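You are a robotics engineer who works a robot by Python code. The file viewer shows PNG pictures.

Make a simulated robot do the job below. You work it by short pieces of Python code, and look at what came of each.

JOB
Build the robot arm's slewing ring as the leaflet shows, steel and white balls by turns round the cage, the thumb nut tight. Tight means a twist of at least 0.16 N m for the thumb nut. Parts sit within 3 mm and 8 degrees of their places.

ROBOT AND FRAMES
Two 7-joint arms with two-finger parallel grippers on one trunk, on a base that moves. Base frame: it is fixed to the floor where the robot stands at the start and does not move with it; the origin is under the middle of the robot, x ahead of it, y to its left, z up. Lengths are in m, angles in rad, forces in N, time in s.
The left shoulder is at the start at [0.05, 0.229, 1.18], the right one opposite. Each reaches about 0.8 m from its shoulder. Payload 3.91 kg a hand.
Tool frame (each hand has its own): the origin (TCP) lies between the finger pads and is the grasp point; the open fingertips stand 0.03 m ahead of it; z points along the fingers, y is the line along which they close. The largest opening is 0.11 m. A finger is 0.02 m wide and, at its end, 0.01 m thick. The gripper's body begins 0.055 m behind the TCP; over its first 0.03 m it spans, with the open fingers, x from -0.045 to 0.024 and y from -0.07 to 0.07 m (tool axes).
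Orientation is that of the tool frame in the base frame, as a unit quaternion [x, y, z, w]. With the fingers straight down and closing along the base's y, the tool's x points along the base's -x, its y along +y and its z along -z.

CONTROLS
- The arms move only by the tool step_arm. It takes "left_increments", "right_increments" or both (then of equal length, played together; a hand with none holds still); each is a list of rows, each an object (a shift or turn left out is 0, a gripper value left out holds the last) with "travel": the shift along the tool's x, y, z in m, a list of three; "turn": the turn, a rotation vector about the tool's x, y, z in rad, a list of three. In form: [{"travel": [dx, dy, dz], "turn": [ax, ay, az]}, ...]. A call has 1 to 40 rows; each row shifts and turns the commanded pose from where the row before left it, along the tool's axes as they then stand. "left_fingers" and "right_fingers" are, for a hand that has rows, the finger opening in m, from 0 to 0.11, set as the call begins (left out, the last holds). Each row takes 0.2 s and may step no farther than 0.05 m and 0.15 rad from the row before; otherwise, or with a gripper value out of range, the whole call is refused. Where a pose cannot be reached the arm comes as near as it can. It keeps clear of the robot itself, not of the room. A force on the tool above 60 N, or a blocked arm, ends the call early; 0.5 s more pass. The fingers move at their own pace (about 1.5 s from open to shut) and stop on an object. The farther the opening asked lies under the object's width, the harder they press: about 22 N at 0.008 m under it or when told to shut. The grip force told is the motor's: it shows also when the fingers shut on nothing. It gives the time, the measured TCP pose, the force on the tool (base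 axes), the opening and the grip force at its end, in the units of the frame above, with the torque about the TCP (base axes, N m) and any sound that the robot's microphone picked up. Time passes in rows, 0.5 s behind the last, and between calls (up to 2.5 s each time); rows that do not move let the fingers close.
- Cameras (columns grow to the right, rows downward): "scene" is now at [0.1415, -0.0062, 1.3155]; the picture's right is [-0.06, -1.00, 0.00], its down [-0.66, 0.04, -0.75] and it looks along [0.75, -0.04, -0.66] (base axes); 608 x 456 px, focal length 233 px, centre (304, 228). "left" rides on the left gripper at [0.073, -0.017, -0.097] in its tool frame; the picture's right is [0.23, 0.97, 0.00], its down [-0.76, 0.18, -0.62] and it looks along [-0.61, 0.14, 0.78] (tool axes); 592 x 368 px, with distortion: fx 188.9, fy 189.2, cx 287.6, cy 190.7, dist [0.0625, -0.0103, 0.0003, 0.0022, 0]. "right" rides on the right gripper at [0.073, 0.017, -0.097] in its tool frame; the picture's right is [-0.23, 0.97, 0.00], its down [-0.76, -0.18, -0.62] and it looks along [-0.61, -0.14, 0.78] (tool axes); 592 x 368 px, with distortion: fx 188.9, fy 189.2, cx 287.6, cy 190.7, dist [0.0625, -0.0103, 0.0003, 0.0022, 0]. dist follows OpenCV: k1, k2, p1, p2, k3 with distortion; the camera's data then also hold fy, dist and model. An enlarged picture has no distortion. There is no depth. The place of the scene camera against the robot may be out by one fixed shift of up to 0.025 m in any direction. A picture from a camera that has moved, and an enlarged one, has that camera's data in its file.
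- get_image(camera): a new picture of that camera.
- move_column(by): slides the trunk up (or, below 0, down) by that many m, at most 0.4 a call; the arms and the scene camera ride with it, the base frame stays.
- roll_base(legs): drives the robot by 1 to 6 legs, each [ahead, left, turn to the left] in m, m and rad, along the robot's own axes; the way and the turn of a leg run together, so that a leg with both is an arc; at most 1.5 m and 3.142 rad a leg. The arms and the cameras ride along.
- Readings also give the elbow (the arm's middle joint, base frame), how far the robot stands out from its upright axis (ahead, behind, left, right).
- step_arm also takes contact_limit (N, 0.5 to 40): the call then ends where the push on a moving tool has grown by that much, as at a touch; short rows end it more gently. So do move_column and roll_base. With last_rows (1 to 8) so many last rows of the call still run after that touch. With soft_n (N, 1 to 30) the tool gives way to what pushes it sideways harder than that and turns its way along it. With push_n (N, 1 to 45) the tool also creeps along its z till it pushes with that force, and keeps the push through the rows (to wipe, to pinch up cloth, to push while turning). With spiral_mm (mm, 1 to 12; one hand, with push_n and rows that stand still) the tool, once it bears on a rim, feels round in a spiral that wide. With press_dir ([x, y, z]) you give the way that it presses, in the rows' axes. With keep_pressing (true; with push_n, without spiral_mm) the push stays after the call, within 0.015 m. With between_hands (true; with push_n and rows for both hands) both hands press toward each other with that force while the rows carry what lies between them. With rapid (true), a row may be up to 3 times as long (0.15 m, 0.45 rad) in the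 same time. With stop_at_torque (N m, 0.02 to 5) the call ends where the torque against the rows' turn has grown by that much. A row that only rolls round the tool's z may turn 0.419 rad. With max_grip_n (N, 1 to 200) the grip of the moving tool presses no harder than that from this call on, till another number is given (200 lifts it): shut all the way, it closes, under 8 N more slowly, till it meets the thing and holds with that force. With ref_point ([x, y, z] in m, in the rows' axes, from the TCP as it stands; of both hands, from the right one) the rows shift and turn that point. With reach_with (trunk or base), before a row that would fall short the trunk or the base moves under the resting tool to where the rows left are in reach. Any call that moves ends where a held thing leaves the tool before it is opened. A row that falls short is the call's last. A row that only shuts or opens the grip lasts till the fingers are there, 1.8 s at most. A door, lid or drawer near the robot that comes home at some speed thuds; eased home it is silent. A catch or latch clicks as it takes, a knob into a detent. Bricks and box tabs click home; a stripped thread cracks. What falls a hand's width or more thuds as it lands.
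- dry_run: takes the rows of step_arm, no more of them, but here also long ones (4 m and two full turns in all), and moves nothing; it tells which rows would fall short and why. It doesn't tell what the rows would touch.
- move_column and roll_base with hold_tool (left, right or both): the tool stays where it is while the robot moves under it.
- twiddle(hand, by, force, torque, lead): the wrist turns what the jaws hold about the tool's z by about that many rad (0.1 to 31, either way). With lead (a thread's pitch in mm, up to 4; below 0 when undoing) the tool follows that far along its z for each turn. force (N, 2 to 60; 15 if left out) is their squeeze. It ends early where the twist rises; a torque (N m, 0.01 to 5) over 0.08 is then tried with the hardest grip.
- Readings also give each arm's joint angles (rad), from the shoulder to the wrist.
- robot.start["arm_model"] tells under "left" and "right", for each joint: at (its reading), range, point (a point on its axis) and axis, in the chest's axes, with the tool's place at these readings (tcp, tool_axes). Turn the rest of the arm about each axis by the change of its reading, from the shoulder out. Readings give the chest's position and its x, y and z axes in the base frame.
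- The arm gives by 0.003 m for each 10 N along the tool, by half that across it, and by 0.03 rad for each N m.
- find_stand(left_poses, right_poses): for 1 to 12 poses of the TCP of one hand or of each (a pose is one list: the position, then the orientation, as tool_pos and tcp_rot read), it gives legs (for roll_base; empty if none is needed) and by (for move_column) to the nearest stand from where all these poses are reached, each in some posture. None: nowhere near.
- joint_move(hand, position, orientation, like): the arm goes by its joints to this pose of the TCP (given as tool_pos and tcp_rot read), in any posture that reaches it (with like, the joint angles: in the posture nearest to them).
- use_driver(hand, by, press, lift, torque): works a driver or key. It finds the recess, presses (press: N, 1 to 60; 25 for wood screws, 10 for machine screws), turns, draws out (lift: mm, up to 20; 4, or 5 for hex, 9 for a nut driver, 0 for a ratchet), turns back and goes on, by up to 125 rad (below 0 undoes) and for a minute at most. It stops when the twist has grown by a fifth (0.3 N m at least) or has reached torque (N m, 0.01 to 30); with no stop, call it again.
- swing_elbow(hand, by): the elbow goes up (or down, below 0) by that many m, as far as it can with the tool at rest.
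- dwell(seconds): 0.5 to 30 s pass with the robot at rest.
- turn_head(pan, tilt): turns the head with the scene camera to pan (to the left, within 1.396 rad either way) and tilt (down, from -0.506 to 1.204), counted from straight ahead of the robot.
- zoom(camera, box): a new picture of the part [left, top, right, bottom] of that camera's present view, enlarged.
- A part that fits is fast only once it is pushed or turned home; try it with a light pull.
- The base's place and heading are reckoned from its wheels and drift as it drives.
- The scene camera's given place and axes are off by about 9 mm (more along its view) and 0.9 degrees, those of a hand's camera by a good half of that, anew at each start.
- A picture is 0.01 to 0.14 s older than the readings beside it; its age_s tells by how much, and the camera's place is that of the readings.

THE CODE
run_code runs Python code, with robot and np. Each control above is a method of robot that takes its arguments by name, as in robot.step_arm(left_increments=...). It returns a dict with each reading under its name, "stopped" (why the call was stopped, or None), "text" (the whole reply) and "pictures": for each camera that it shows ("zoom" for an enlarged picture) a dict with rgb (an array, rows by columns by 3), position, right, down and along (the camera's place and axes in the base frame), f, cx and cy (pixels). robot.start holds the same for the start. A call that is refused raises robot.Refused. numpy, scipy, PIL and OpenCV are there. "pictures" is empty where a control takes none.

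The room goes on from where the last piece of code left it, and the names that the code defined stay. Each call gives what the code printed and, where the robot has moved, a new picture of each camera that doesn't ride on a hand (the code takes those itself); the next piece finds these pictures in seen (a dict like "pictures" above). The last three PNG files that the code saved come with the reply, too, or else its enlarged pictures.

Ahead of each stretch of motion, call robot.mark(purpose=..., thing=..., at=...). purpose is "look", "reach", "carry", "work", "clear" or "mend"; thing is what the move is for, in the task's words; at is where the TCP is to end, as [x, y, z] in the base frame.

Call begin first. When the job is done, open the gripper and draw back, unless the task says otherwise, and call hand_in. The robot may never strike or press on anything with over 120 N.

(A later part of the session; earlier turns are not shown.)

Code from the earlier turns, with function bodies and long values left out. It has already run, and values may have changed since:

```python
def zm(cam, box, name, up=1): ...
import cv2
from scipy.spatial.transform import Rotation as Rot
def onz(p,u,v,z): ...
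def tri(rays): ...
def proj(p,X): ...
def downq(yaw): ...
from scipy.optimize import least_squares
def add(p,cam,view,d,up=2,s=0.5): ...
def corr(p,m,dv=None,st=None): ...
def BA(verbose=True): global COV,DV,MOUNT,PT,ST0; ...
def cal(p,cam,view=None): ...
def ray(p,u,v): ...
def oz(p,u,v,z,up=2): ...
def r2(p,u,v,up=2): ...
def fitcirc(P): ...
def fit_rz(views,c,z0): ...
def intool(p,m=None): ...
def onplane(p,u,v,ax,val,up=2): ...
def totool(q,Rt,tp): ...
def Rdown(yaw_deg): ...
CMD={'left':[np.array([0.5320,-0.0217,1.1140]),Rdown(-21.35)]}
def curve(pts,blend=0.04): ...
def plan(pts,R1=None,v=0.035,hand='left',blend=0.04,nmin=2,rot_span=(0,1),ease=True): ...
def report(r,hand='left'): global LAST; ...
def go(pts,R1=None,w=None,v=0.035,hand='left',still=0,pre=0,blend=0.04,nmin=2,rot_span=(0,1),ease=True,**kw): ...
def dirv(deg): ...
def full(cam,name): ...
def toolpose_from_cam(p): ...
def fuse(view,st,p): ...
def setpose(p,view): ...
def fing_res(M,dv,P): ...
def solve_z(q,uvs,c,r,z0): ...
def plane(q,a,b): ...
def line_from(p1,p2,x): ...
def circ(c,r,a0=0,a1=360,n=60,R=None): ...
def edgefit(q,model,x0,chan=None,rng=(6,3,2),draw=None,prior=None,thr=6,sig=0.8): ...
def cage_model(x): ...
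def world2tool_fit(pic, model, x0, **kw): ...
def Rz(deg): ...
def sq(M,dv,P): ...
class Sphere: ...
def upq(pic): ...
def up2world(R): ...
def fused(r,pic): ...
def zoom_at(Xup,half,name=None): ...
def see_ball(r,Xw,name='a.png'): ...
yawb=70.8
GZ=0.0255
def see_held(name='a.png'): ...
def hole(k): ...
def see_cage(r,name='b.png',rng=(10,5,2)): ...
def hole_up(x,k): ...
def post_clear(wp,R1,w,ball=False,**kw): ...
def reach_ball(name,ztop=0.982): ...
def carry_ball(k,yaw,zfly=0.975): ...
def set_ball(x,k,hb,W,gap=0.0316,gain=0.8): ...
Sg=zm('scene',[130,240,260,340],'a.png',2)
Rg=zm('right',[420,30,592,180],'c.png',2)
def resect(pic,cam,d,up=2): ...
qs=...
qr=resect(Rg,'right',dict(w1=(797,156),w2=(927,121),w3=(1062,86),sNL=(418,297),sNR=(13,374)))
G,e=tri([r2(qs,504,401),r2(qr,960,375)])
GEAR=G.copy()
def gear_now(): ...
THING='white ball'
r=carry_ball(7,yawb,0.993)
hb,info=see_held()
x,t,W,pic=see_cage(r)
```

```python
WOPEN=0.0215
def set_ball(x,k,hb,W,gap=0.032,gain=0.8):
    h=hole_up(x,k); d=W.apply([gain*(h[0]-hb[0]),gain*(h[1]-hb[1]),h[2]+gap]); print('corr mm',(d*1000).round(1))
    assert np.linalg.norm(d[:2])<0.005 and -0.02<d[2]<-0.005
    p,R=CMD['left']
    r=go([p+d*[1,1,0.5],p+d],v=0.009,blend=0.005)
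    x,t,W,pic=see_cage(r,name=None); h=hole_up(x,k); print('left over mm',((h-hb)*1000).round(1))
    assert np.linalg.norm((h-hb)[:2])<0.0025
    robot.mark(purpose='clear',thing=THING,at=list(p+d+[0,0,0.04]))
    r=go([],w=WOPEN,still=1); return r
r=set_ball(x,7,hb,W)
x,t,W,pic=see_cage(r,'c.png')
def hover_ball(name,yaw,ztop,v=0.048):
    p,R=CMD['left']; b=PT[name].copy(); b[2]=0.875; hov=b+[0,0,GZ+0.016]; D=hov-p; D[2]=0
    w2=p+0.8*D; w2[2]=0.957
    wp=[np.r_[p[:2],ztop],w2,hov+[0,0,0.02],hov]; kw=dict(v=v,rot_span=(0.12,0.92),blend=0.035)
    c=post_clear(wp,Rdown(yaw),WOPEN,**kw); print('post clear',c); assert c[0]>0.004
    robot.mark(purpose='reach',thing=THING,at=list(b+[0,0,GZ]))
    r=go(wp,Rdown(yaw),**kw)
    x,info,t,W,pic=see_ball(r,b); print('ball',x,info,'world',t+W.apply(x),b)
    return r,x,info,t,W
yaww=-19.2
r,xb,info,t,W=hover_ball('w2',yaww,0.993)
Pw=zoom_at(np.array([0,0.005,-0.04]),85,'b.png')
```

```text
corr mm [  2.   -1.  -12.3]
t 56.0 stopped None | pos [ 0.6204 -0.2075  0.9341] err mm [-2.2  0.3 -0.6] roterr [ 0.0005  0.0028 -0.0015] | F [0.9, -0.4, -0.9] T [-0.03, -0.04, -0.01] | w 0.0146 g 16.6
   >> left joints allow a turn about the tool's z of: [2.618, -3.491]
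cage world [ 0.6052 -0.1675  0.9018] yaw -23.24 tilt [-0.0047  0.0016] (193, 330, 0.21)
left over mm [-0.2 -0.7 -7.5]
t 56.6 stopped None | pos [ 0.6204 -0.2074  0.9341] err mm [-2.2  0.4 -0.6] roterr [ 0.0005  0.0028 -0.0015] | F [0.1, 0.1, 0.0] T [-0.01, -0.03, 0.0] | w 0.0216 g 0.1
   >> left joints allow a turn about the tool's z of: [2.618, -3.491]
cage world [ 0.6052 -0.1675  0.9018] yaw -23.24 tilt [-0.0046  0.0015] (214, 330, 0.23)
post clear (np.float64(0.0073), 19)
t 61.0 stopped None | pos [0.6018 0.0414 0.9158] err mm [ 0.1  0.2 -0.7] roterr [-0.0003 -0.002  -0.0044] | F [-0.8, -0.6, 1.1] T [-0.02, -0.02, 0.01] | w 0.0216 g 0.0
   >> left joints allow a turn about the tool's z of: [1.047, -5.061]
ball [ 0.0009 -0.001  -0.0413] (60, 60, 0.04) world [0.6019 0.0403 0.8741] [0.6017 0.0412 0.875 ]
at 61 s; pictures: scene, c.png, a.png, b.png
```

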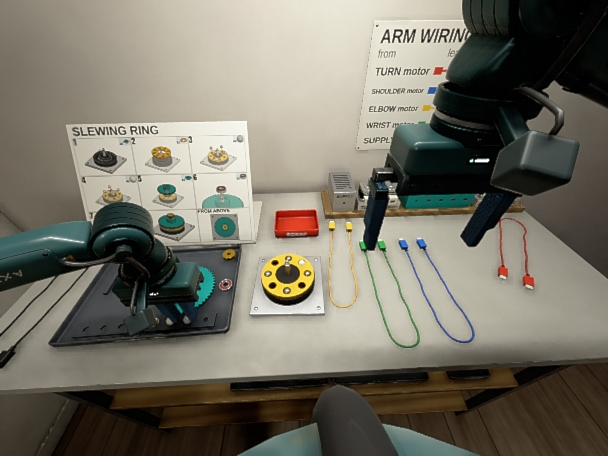

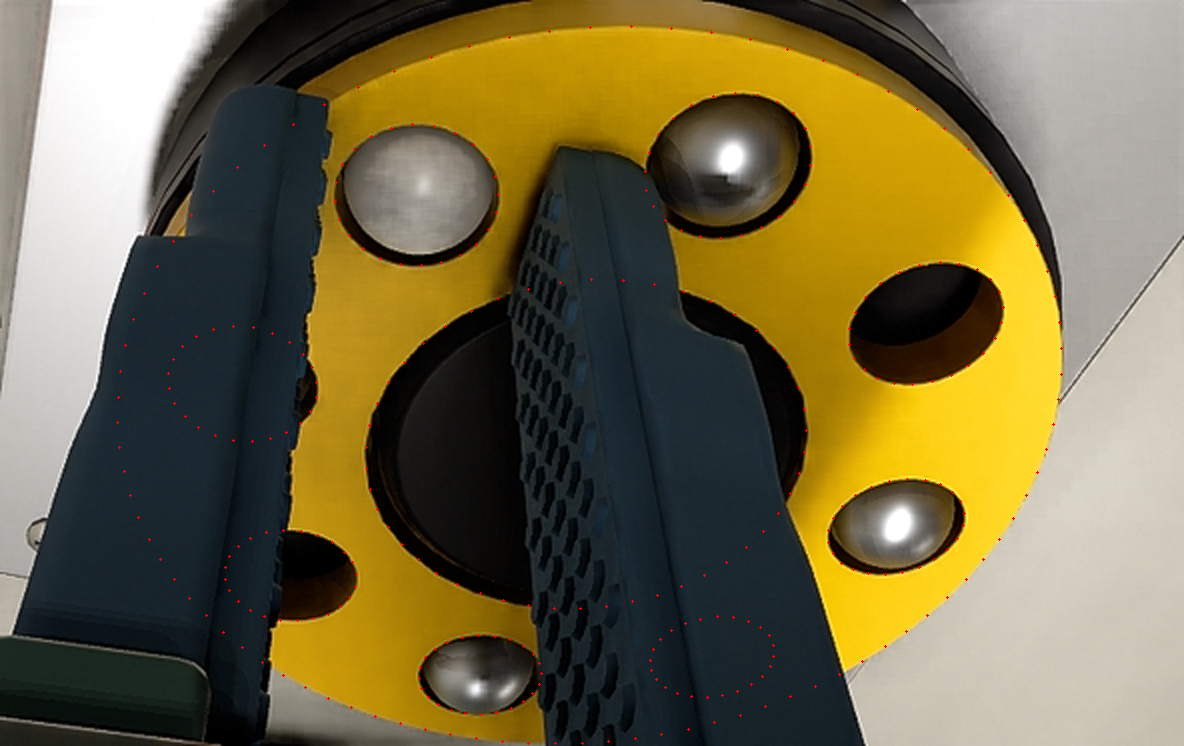

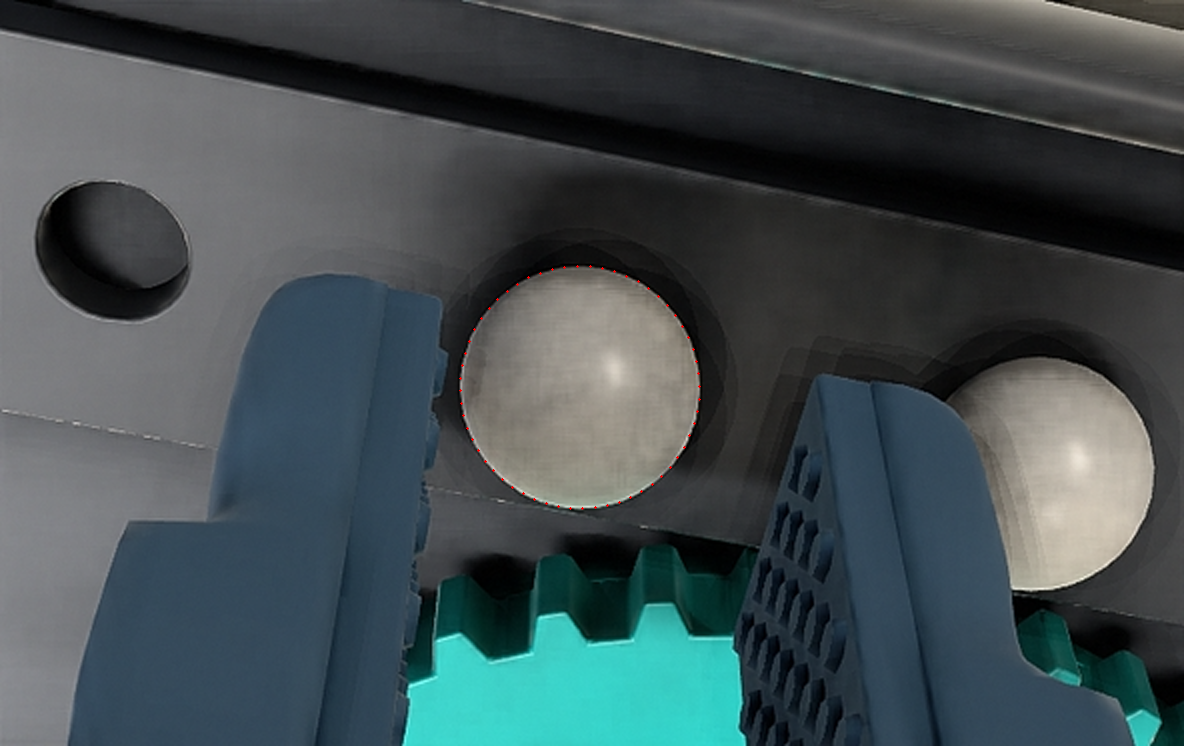

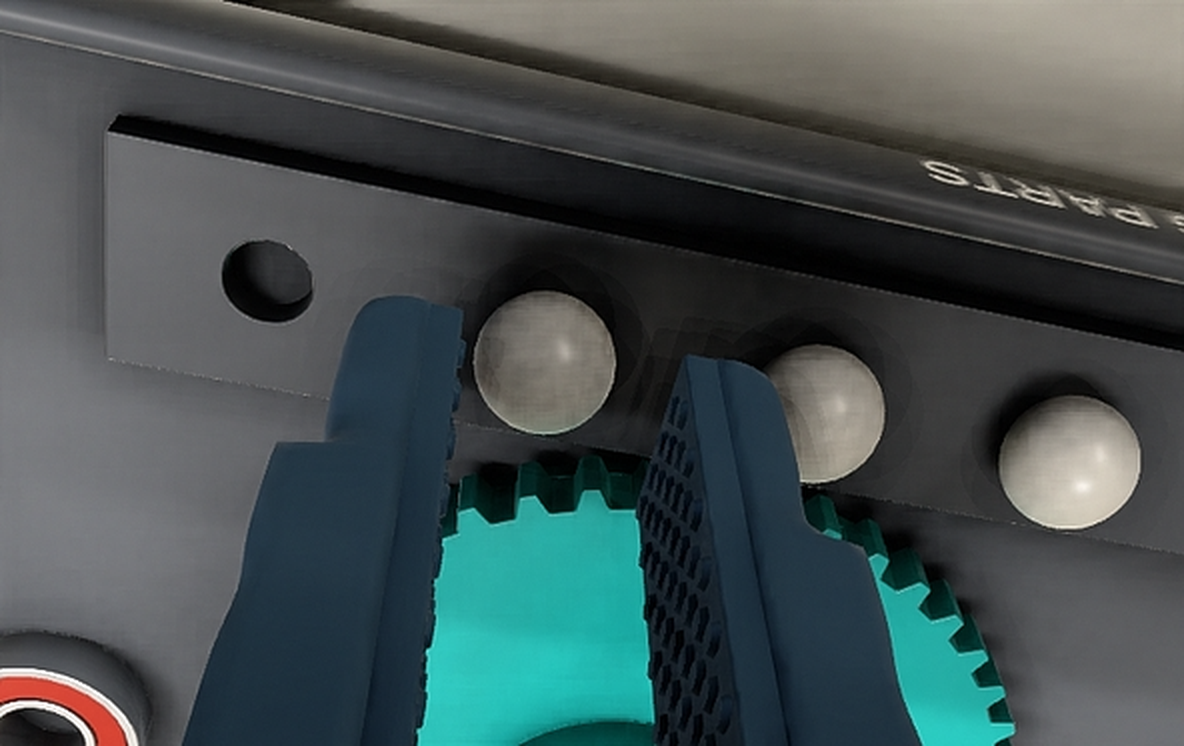

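```python
def pick_ball(xb,W,side=0.0003):
    assert np.linalg.norm(xb[:2])<0.005 and abs(xb[2]+GZ+0.016)<0.004
    p,R=CMD['left']; d=W.apply([0.8*(xb[0]-0.0008),0.85*xb[1]-side,0])+[0,0,xb[2]+0.0268]
    go([p+d*[1,1,0.35],p+d],v=0.009,blend=0.004)
    r=go([],w=0.006,still=1); hb,info=see_held(); print('held',hb,info)
    assert 0.013<r['left_grip_width']<0.0165 and hb[2]>-0.0285
    return r
r=pick_ball(xb,W)
r=carry_ball(5,yaww,0.985)
hb,info=see_held(); print(hb,info)
x,t,W,pic=see_cage(r); print('hole in tool',hole_up(x,5))
```

```text
t 61.8 stopped None | pos [0.6002 0.0393 0.9012] err mm [-1.2 -0.8 -0.8] roterr [-0.002   0.0003 -0.0044] | F [0.2, -0.9, -0.6] T [0.04, 0.02, 0.0] | w 0.0216 g 0.1
   >> left joints allow a turn about the tool's z of: [1.047, -5.061]
t 62.4 stopped None | pos [0.6002 0.0393 0.9012] err mm [-1.2 -0.8 -0.8] roterr [-0.002   0.0003 -0.0044] | F [0.3, -0.5, -0.5] T [0.03, 0.01, -0.03] | w 0.0146 g 16.7
   >> left joints allow a turn about the tool's z of: [1.047, -5.061]
held [ 0.0013  0.0001 -0.0268] (51, 60, 0.24)
post clear (np.float64(0.0167), 8)
t 64.5 stopped None | pos [ 0.5643 -0.183   0.9459] err mm [-1.7  0.4 -1.1] roterr [-0.002   0.0003 -0.0044] | F [-0.9, 0.8, -1.4] T [-0.04, -0.02, 0.01] | w 0.0146 g 16.8
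   >> left joints allow a turn about the tool's z of: [1.222, -4.712]
[ 0.0013  0.0001 -0.0269] (43, 60, 0.22)
cage world [ 0.6053 -0.1677  0.9018] yaw -23.12 tilt [-0.0013  0.0047] (187, 330, 0.23)
hole in tool [ 0.0022  0.0008 -0.0443]
at 64 s; pictures: scene, a.png, b.png
```

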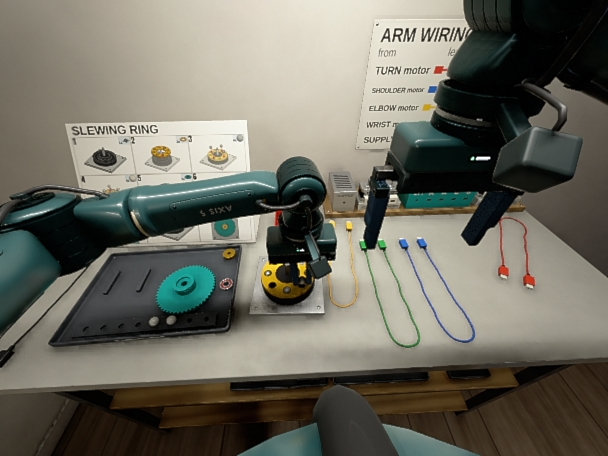

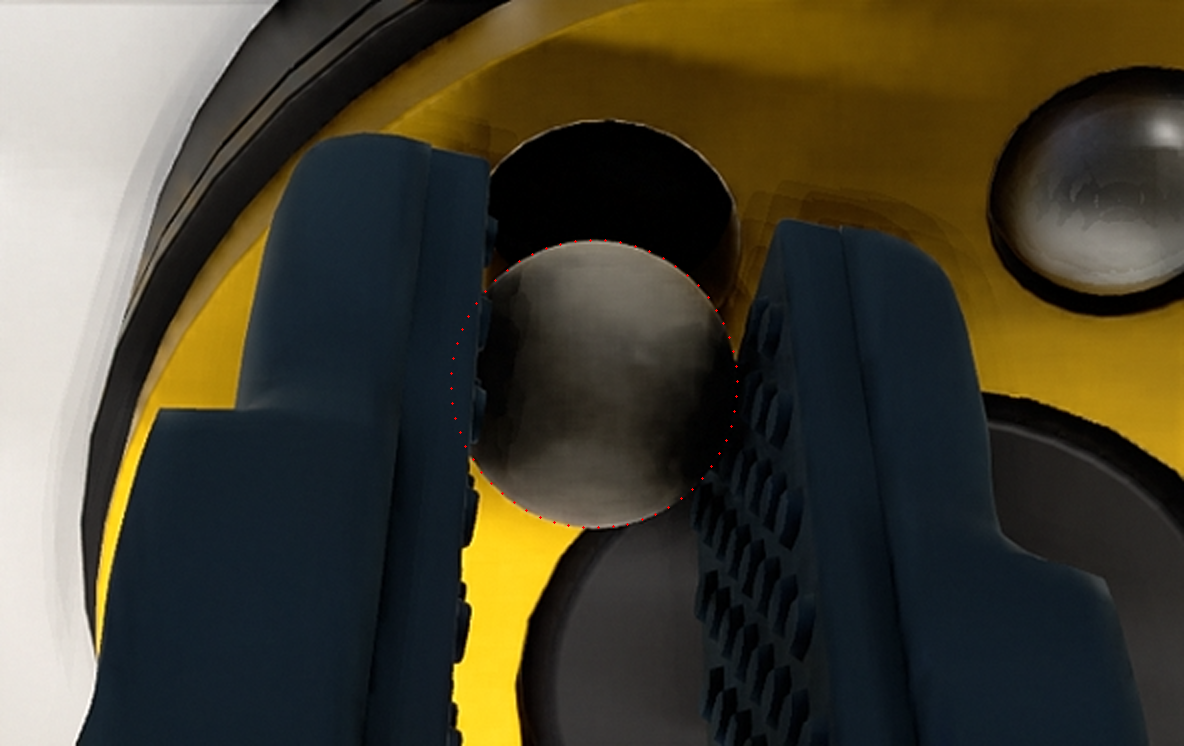

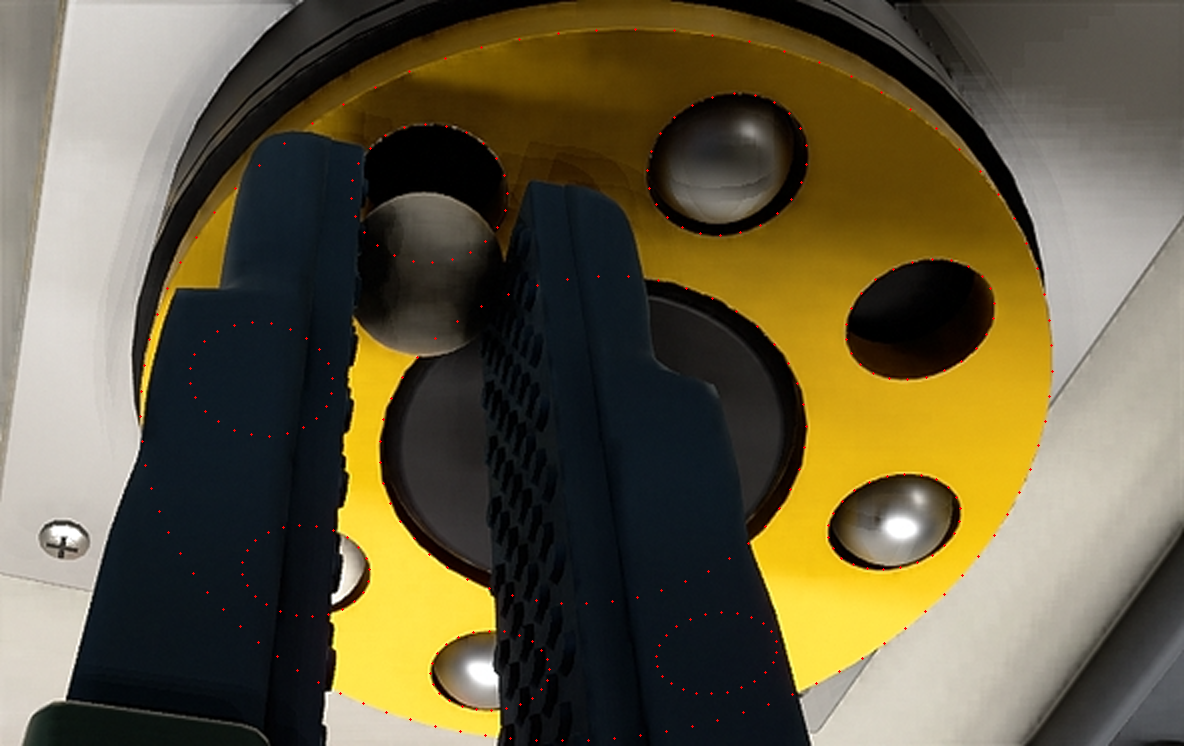

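```python
r=set_ball(x,5,hb,W)
x,t,W,pic=see_cage(r,'c.png')
r,xb,info,t,W=hover_ball('w3',yaww,0.975)
```

```text
corr mm [  0.9   0.3 -12.3]
t 65.3 stopped None | pos [ 0.5651 -0.1844  0.9348] err mm [-1.8 -1.3  0.1] roterr [-0.002   0.0003 -0.0024] | F [0.5, 0.3, 0.1] T [-0.03, 0.04, 0.04] | w 0.0146 g 16.6
   >> left joints allow a turn about the tool's z of: [1.222, -4.712]
cage world [ 0.6054 -0.1684  0.9018] yaw -23.16 tilt [-0.0009  0.003 ] (171, 330, 0.24)
left over mm [-0.1  1.1 -6.1]
t 65.9 stopped None | pos [ 0.5652 -0.1845  0.9348] err mm [-1.7 -1.4  0.1] roterr [-0.002   0.0003 -0.0024] | F [-0.5, -0.3, -0.8] T [0.02, 0.0, 0.02] | w 0.0219 g 0.1
   >> left joints allow a turn about the tool's z of: [1.222, -4.712]
cage world [ 0.6055 -0.1683  0.9018] yaw -23.17 tilt [-0.0005  0.0034] (203, 330, 0.22)
post clear (np.float64(0.0136), 9)
t 68.7 stopped None | pos [0.6111 0.0709 0.916 ] err mm [-1.2 -0.6 -0.5] roterr [ 0.      0.     -0.0024] | F [0.8, -0.1, -0.2] T [-0.01, 0.01, 0.01] | w 0.0219 g 0.0
   >> left joints allow a turn about the tool's z of: [0.873, -5.061]
ball [ 0.0011 -0.0017 -0.042 ] (60, 60, 0.03) world [0.6114 0.0695 0.8748] [0.6123 0.0715 0.875 ]
at 69 s; pictures: scene, c.png, a.png
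```

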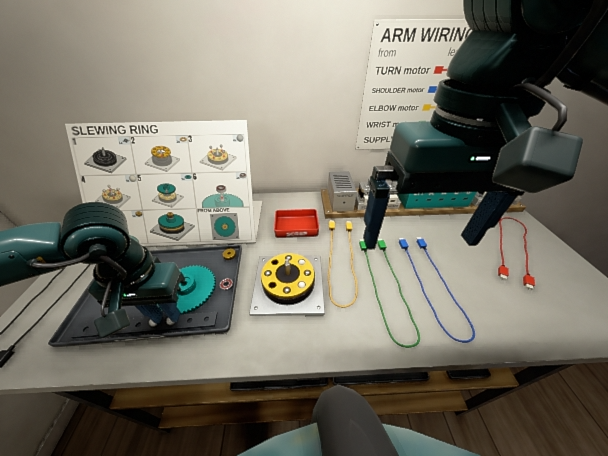

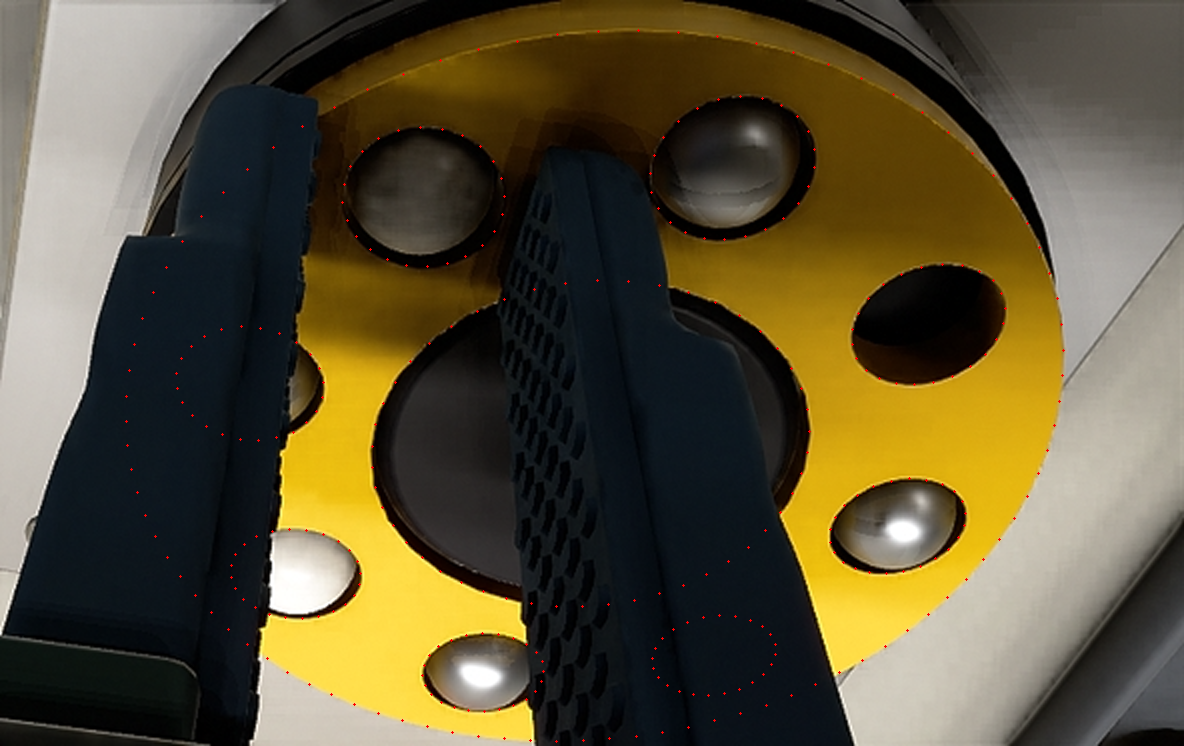

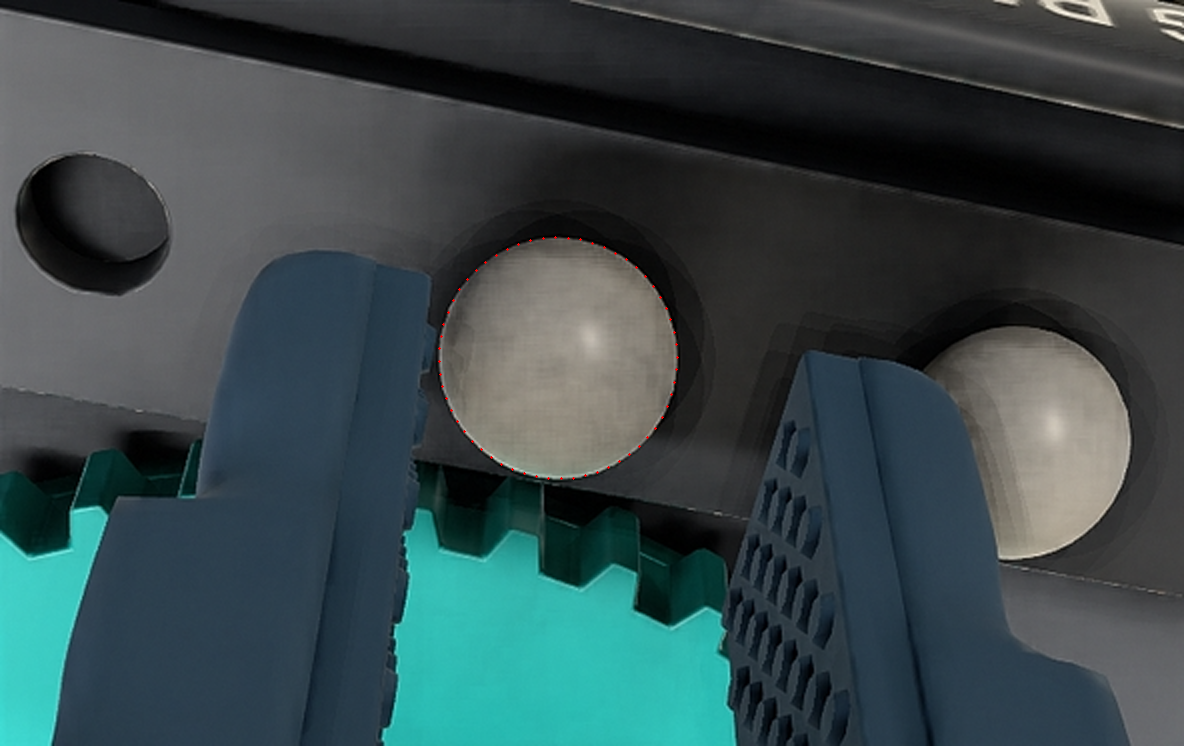

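```python
r=pick_ball(xb,W)
r=carry_ball(1,yaww,0.968)
hb,info=see_held(); print(hb,info)
x,t,W,pic=see_cage(r); print('hole in tool',hole_up(x,1))
r=set_ball(x,1,hb,W)
x,t,W,pic=see_cage(r,'c.png')
r,xb,info,t,W=hover_ball('w4',yaww,0.968)
```

```text
t 69.6 stopped None | pos [0.6104 0.0698 0.9016] err mm [-1.5  0.1  0.3] roterr [-0.002   0.0003 -0.0044] | F [-0.2, -0.7, 0.6] T [0.0, 0.0, 0.0] | w 0.0219 g 0.1
   >> left joints allow a turn about the tool's z of: [0.873, -5.061]
t 70.2 stopped None | pos [0.6104 0.0698 0.9016] err mm [-1.5  0.1  0.3] roterr [-0.0003 -0.002  -0.0044] | F [0.2, -0.5, 0.4] T [-0.02, -0.01, 0.01] | w 0.0145 g 16.2
   >> left joints allow a turn about the tool's z of: [0.873, -5.061]
held [ 0.0006  0.0001 -0.027 ] (52, 60, 0.23)
post clear (np.float64(0.0175), 8)
t 72.2 stopped None | pos [ 0.643  -0.1543  0.9477] err mm [-1.  -2.1  0.7] roterr [-0.0003 -0.002  -0.0044] | F [-0.7, -0.2, 0.8] T [-0.01, -0.02, -0.01] | w 0.0145 g 16.6
   >> left joints allow a turn about the tool's z of: [1.047, -5.061]
[ 0.0009  0.0001 -0.0275] (46, 60, 0.28)
cage world [ 0.6044 -0.1679  0.9021] yaw -23.16 tilt [0.0005 0.0047] (288, 330, 0.24)
hole in tool [ 0.0002  0.0024 -0.0452]
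corr mm [  0.1   1.9 -13.2]
t 73.1 stopped None | pos [ 0.6429 -0.1512  0.9326] err mm [-1.2 -0.9 -1.2] roterr [-0.002   0.0003 -0.0044] | F [-0.4, 0.1, -0.1] T [-0.02, 0.03, -0.01] | w 0.0145 g 16.8
   >> left joints allow a turn about the tool's z of: [1.047, -5.061]
cage world [ 0.6056 -0.1678  0.901 ] yaw -23.21 tilt [0.0011 0.0036] (274, 330, 0.01)
left over mm [ 1.3 -0.7 -4.2]
t 73.7 stopped None | pos [ 0.6428 -0.1512  0.9327] err mm [-1.3 -0.9 -1.1] roterr [ 0.      0.     -0.0024] | F [0.9, 0.1, -0.4] T [-0.02, -0.01, -0.04] | w 0.0215 g 0.0
   >> left joints allow a turn about the tool's z of: [1.047, -5.061]
cage world [ 0.6056 -0.1678  0.901 ] yaw -23.15 tilt [0.0018 0.0035] (283, 330, 0.23)
post clear (np.float64(0.0148), 9)
t 76.0 stopped None | pos [0.6204 0.1001 0.9176] err mm [-2.3 -1.6  1.1] roterr [-0.002   0.0003 -0.0044] | F [-0.2, 0.5, 0.5] T [-0.05, 0.03, 0.02] | w 0.0215 g 0.1
   >> left joints allow a turn about the tool's z of: [0.698, -5.236]
ball [ 0.0008 -0.0002 -0.0402] (60, 60, 0.04) world [0.6213 0.0998 0.8767] [0.6227 0.1017 0.875 ]
at 76 s; pictures: scene, b.png, c.png, a.png
```

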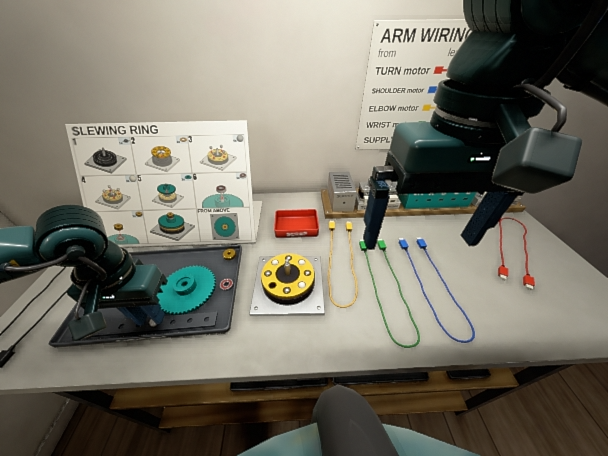

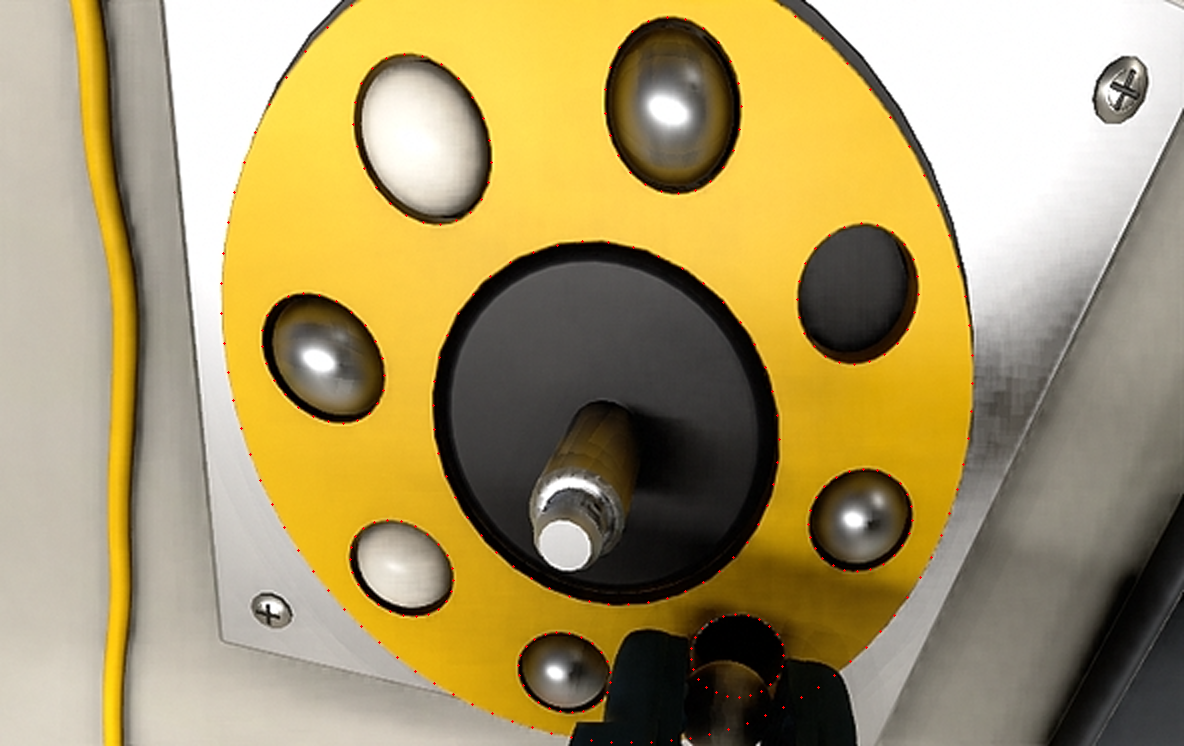

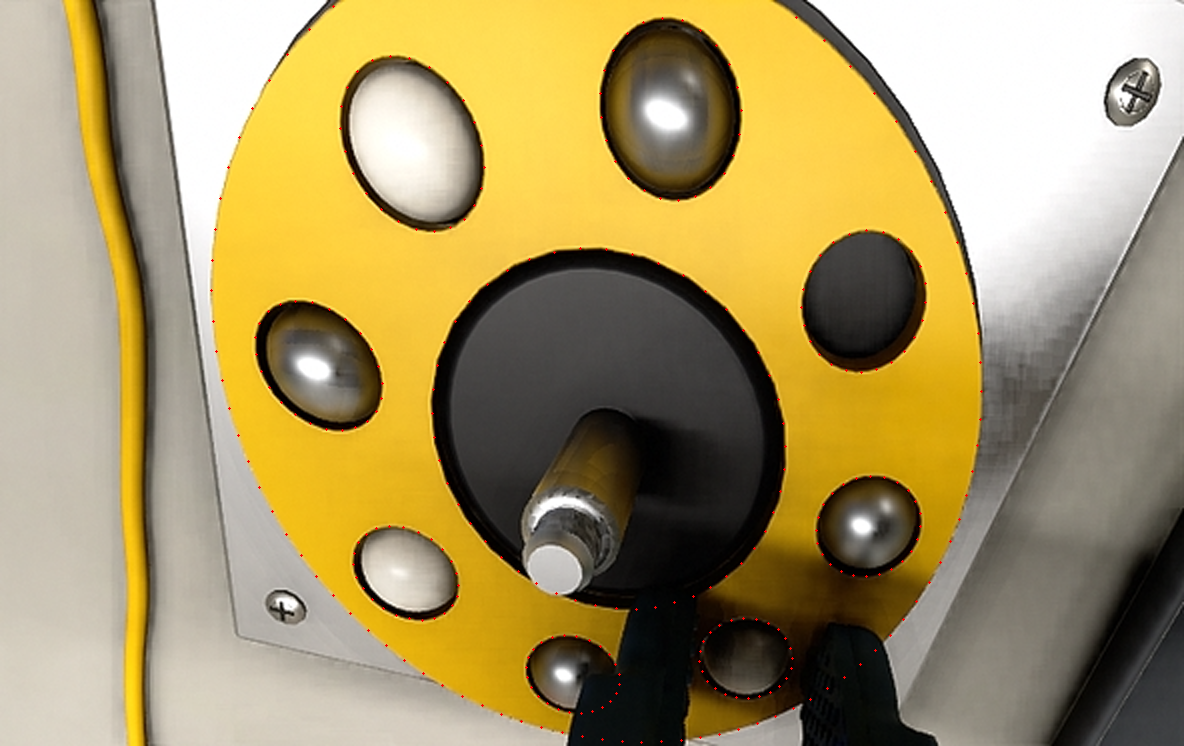

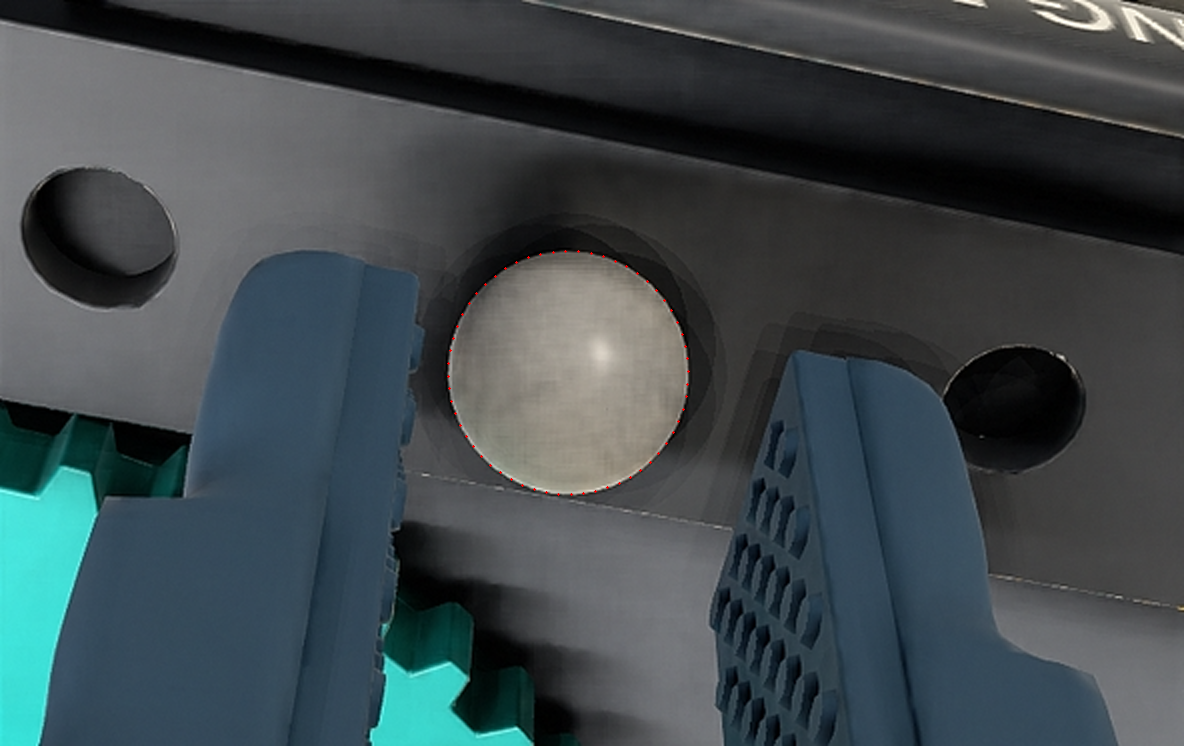

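```python
xb[2]-=0.0008
r=pick_ball(xb,W,side=0)
r=carry_ball(3,yaww,0.968)
hb,info=see_held(); print(hb,info)
x,t,W,pic=see_cage(r); print('hole in tool',hole_up(x,3))
r=set_ball(x,3,hb,W)
x,t,W,pic=see_cage(r,'c.png')
Sg=zm('scene',[130,240,260,340],'a.png',2)
Rg=zm('right',[420,30,592,180],'b.png',2)
```

```text
t 76.9 stopped None | pos [0.6233 0.0998 0.9023] err mm [ 0.7 -1.7 -0. ] roterr [-0.002   0.0003 -0.0044] | F [0.2, -0.4, -0.4] T [-0.01, -0.03, 0.0] | w 0.0215 g 0.0
   >> left joints allow a turn about the tool's z of: [0.698, -5.236]
t 77.7 stopped None | pos [0.6232 0.0998 0.9023] err mm [ 0.6 -1.7 -0. ] roterr [-0.002   0.0003 -0.0044] | F [0.6, -0.5, -0.1] T [0.03, -0.01, -0.02] | w 0.0142 g 16.6
   >> left joints allow a turn about the tool's z of: [0.698, -5.236]
held [-0.0005  0.0001 -0.0269] (48, 60, 0.12)
post clear (np.float64(0.0143), 8)
t 79.8 stopped None | pos [ 0.5888 -0.1295  0.9463] err mm [-0.6 -0.7 -0.7] roterr [-0.002   0.0003 -0.0044] | F [-0.1, -0.7, 0.1] T [0.02, 0.02, 0.0] | w 0.0142 g 16.0
   >> left joints allow a turn about the tool's z of: [1.222, -4.887]
[-0.0005  0.0001 -0.0268] (43, 60, 0.22)
cage world [ 0.6052 -0.1674  0.9012] yaw -23.17 tilt [0.001  0.0022] (230, 330, 0.22)
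hole in tool [ 0.0005  0.0018 -0.0453]
corr mm [  1.3   1.  -13.3]
t 80.6 stopped None | pos [ 0.5909 -0.128   0.9322] err mm [ 0.2 -0.2 -1.5] roterr [ 0.      0.     -0.0067] | F [0.5, 0.1, 0.5] T [0.02, -0.02, -0.02] | w 0.0142 g 16.3
   >> left joints allow a turn about the tool's z of: [1.222, -4.887]
cage world [ 0.6059 -0.1677  0.9016] yaw -23.24 tilt [0.0002 0.001 ] (208, 330, 0.23)
left over mm [ 0.7 -0.5 -3.9]
t 81.2 stopped None | pos [ 0.5909 -0.128   0.9323] err mm [ 0.2 -0.2 -1.4] roterr [ 0.      0.     -0.0067] | F [-1.0, 0.3, 0.2] T [-0.01, -0.04, -0.04] | w 0.0214 g 0.1
   >> left joints allow a turn about the tool's z of: [1.222, -4.887]
cage world [ 0.6059 -0.1677  0.9017] yaw -23.26 tilt [0.0006 0.0016] (246, 330, 0.23)
at 81 s; pictures: scene, c.png, a.png, b.png
```

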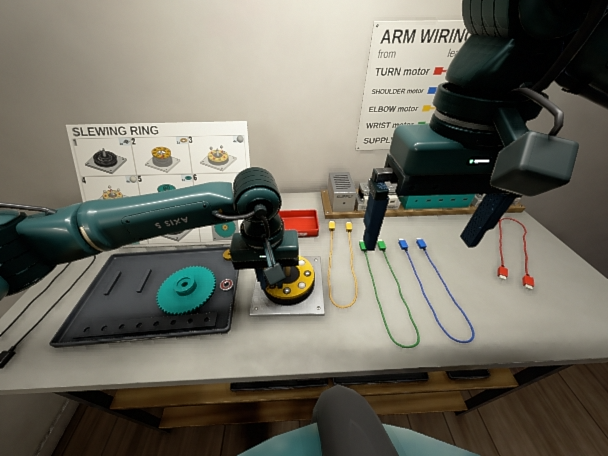

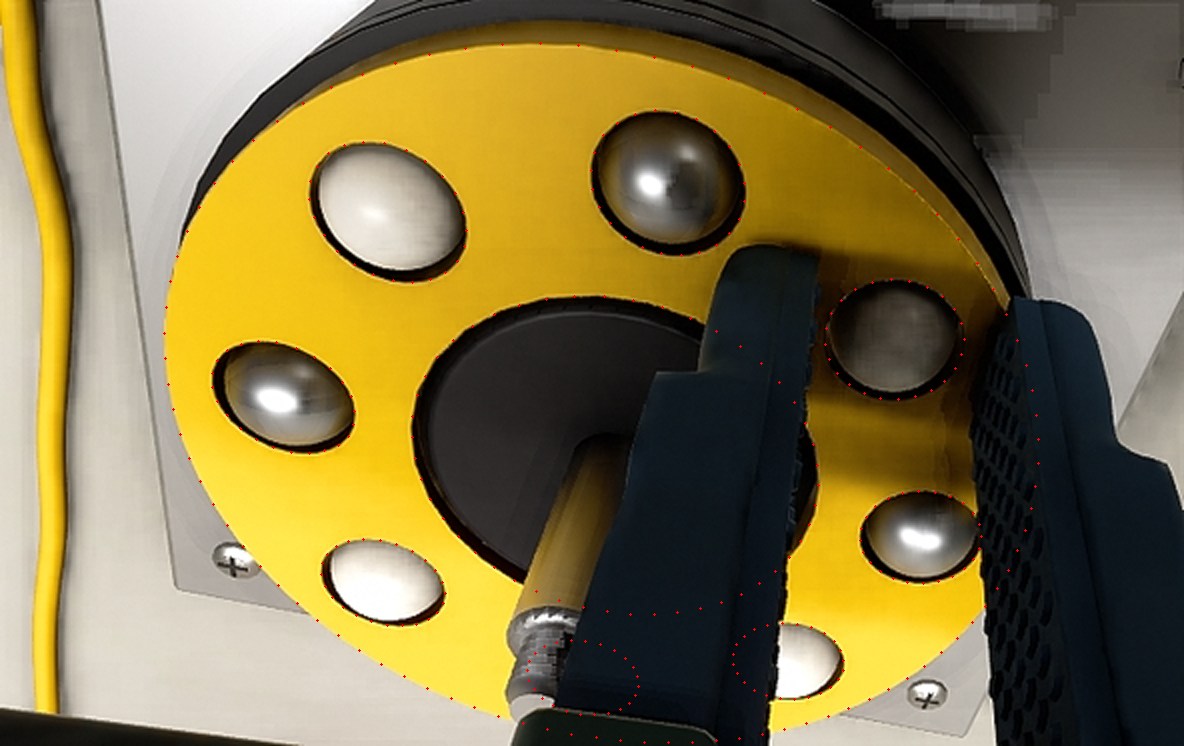

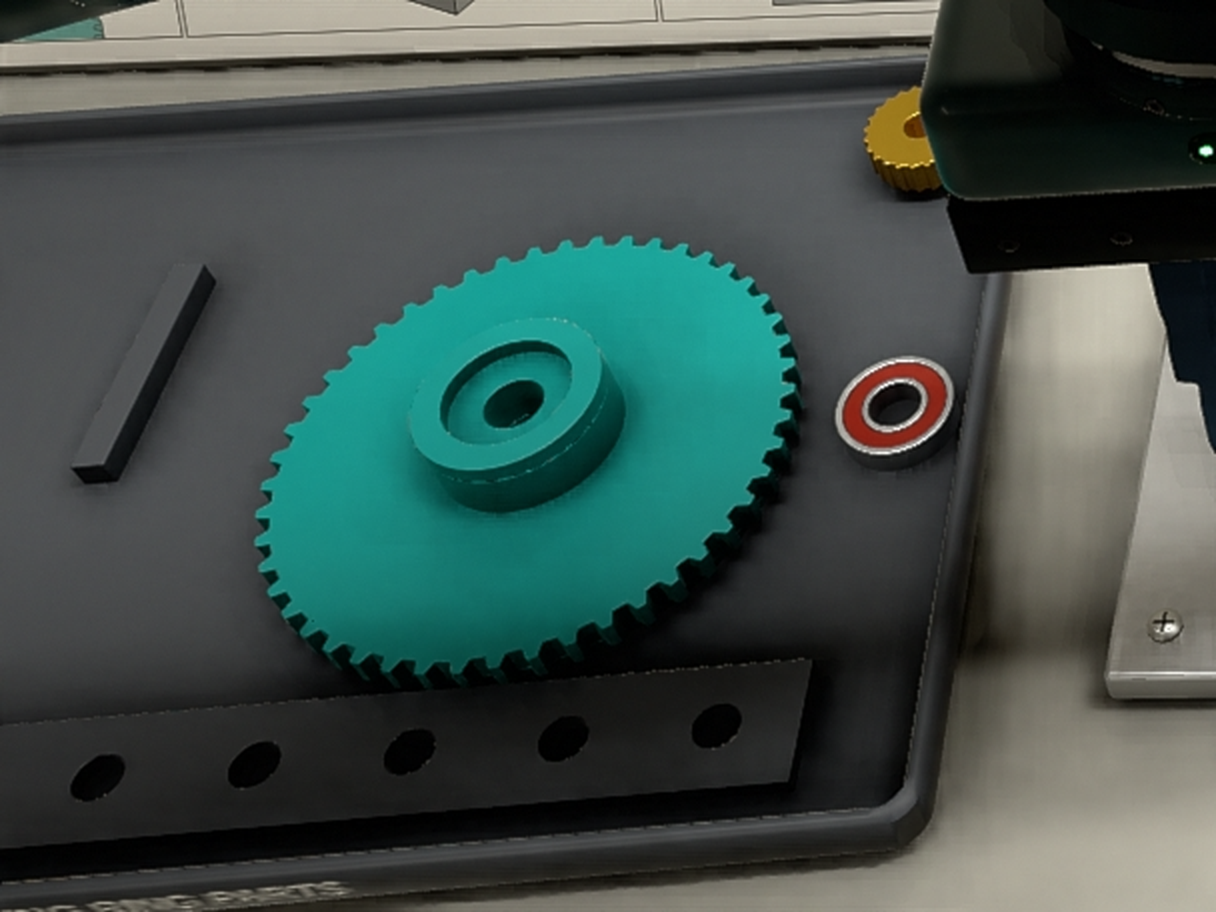

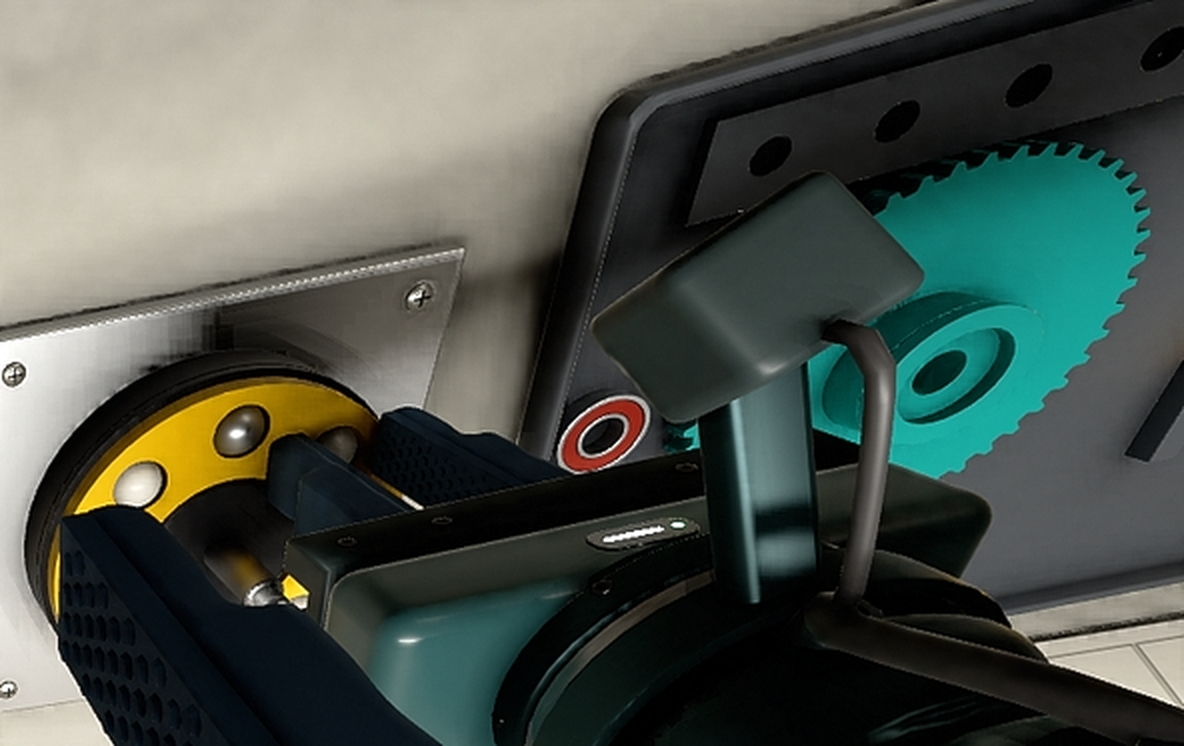

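```python
THING='gear'
G=GEAR+[-0.0008,-0.0015,0]; G[2]=0.893
p,R=CMD['left']; hov=G+[0,0,0.03+0.025]
w2=p+0.8*(hov-p); w2[2]=0.968
wp=[np.r_[p[:2],0.968],w2,hov]; kw=dict(v=0.045,blend=0.035)
print(post_clear(wp,Rdown(yaww),0.0215,**kw))
robot.mark(purpose='reach',thing='gear',at=list(G+[0,0,0.017]))
r=go(wp,Rdown(yaww),**kw)
def hub_model(x):
    ro,ri,rb,dep=(x[3:7] if len(x)>3 else HUB)
    P=[];N=[];S=[]
    for c,r_,n in [(x[:3],ro,60),(x[:3],ri,48),(x[:3]-[0,0,dep],rb,30)]:
        p,e=circ(c,r_,n=n); P.append(p);N.append(e);S+=[0]*n
    return np.vstack(P),np.vstack(N),np.array(S)
HUB=[0.0215,0.0143,0.0065,0.005]
t=np.array(r['left_tool_pos']); W=up2world(Rot.from_quat(r['left_tcp_rot']))
pic=zoom_at(W.inv().apply(G-t),60,'b.png'); t,R=fused(r,pic); W=up2world(R); x0=W.inv().apply(G-t); print(x0)
x,info=edgefit(upq(pic),hub_model,np.r_[x0,HUB],rng=(16,8,3),draw='a.png',thr=2.5,prior=lambda y:np.r_[(y[2]-x0[2])/0.0005,(y[3:7]-HUB)/0.0005]); print(x,info,t+W.apply(x[:3]))
S11=zm('scene',[240,245,341,321],'c.png',2)
```

```text
(np.float64(0.0107), 7)
t 83.0 stopped None | pos [0.6796 0.0423 0.946 ] err mm [ 1.   3.1 -2. ] roterr [-0.0016  0.0023 -0.0067] | F [0.1, 0.1, 1.3] T [0.0, -0.01, 0.02] | w 0.0214 g 0.0
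   >> left joints allow a turn about the tool's z of: [0.698, -5.236]
[ 0.0008 -0.0019 -0.0538]
[ 0.0004 -0.0013 -0.0538  0.0207  0.0142  0.0066  0.0048] (119, 138, 0.41) [0.6785 0.04   0.893 ]
at 83 s; pictures: scene, b.png, a.png, c.png
```

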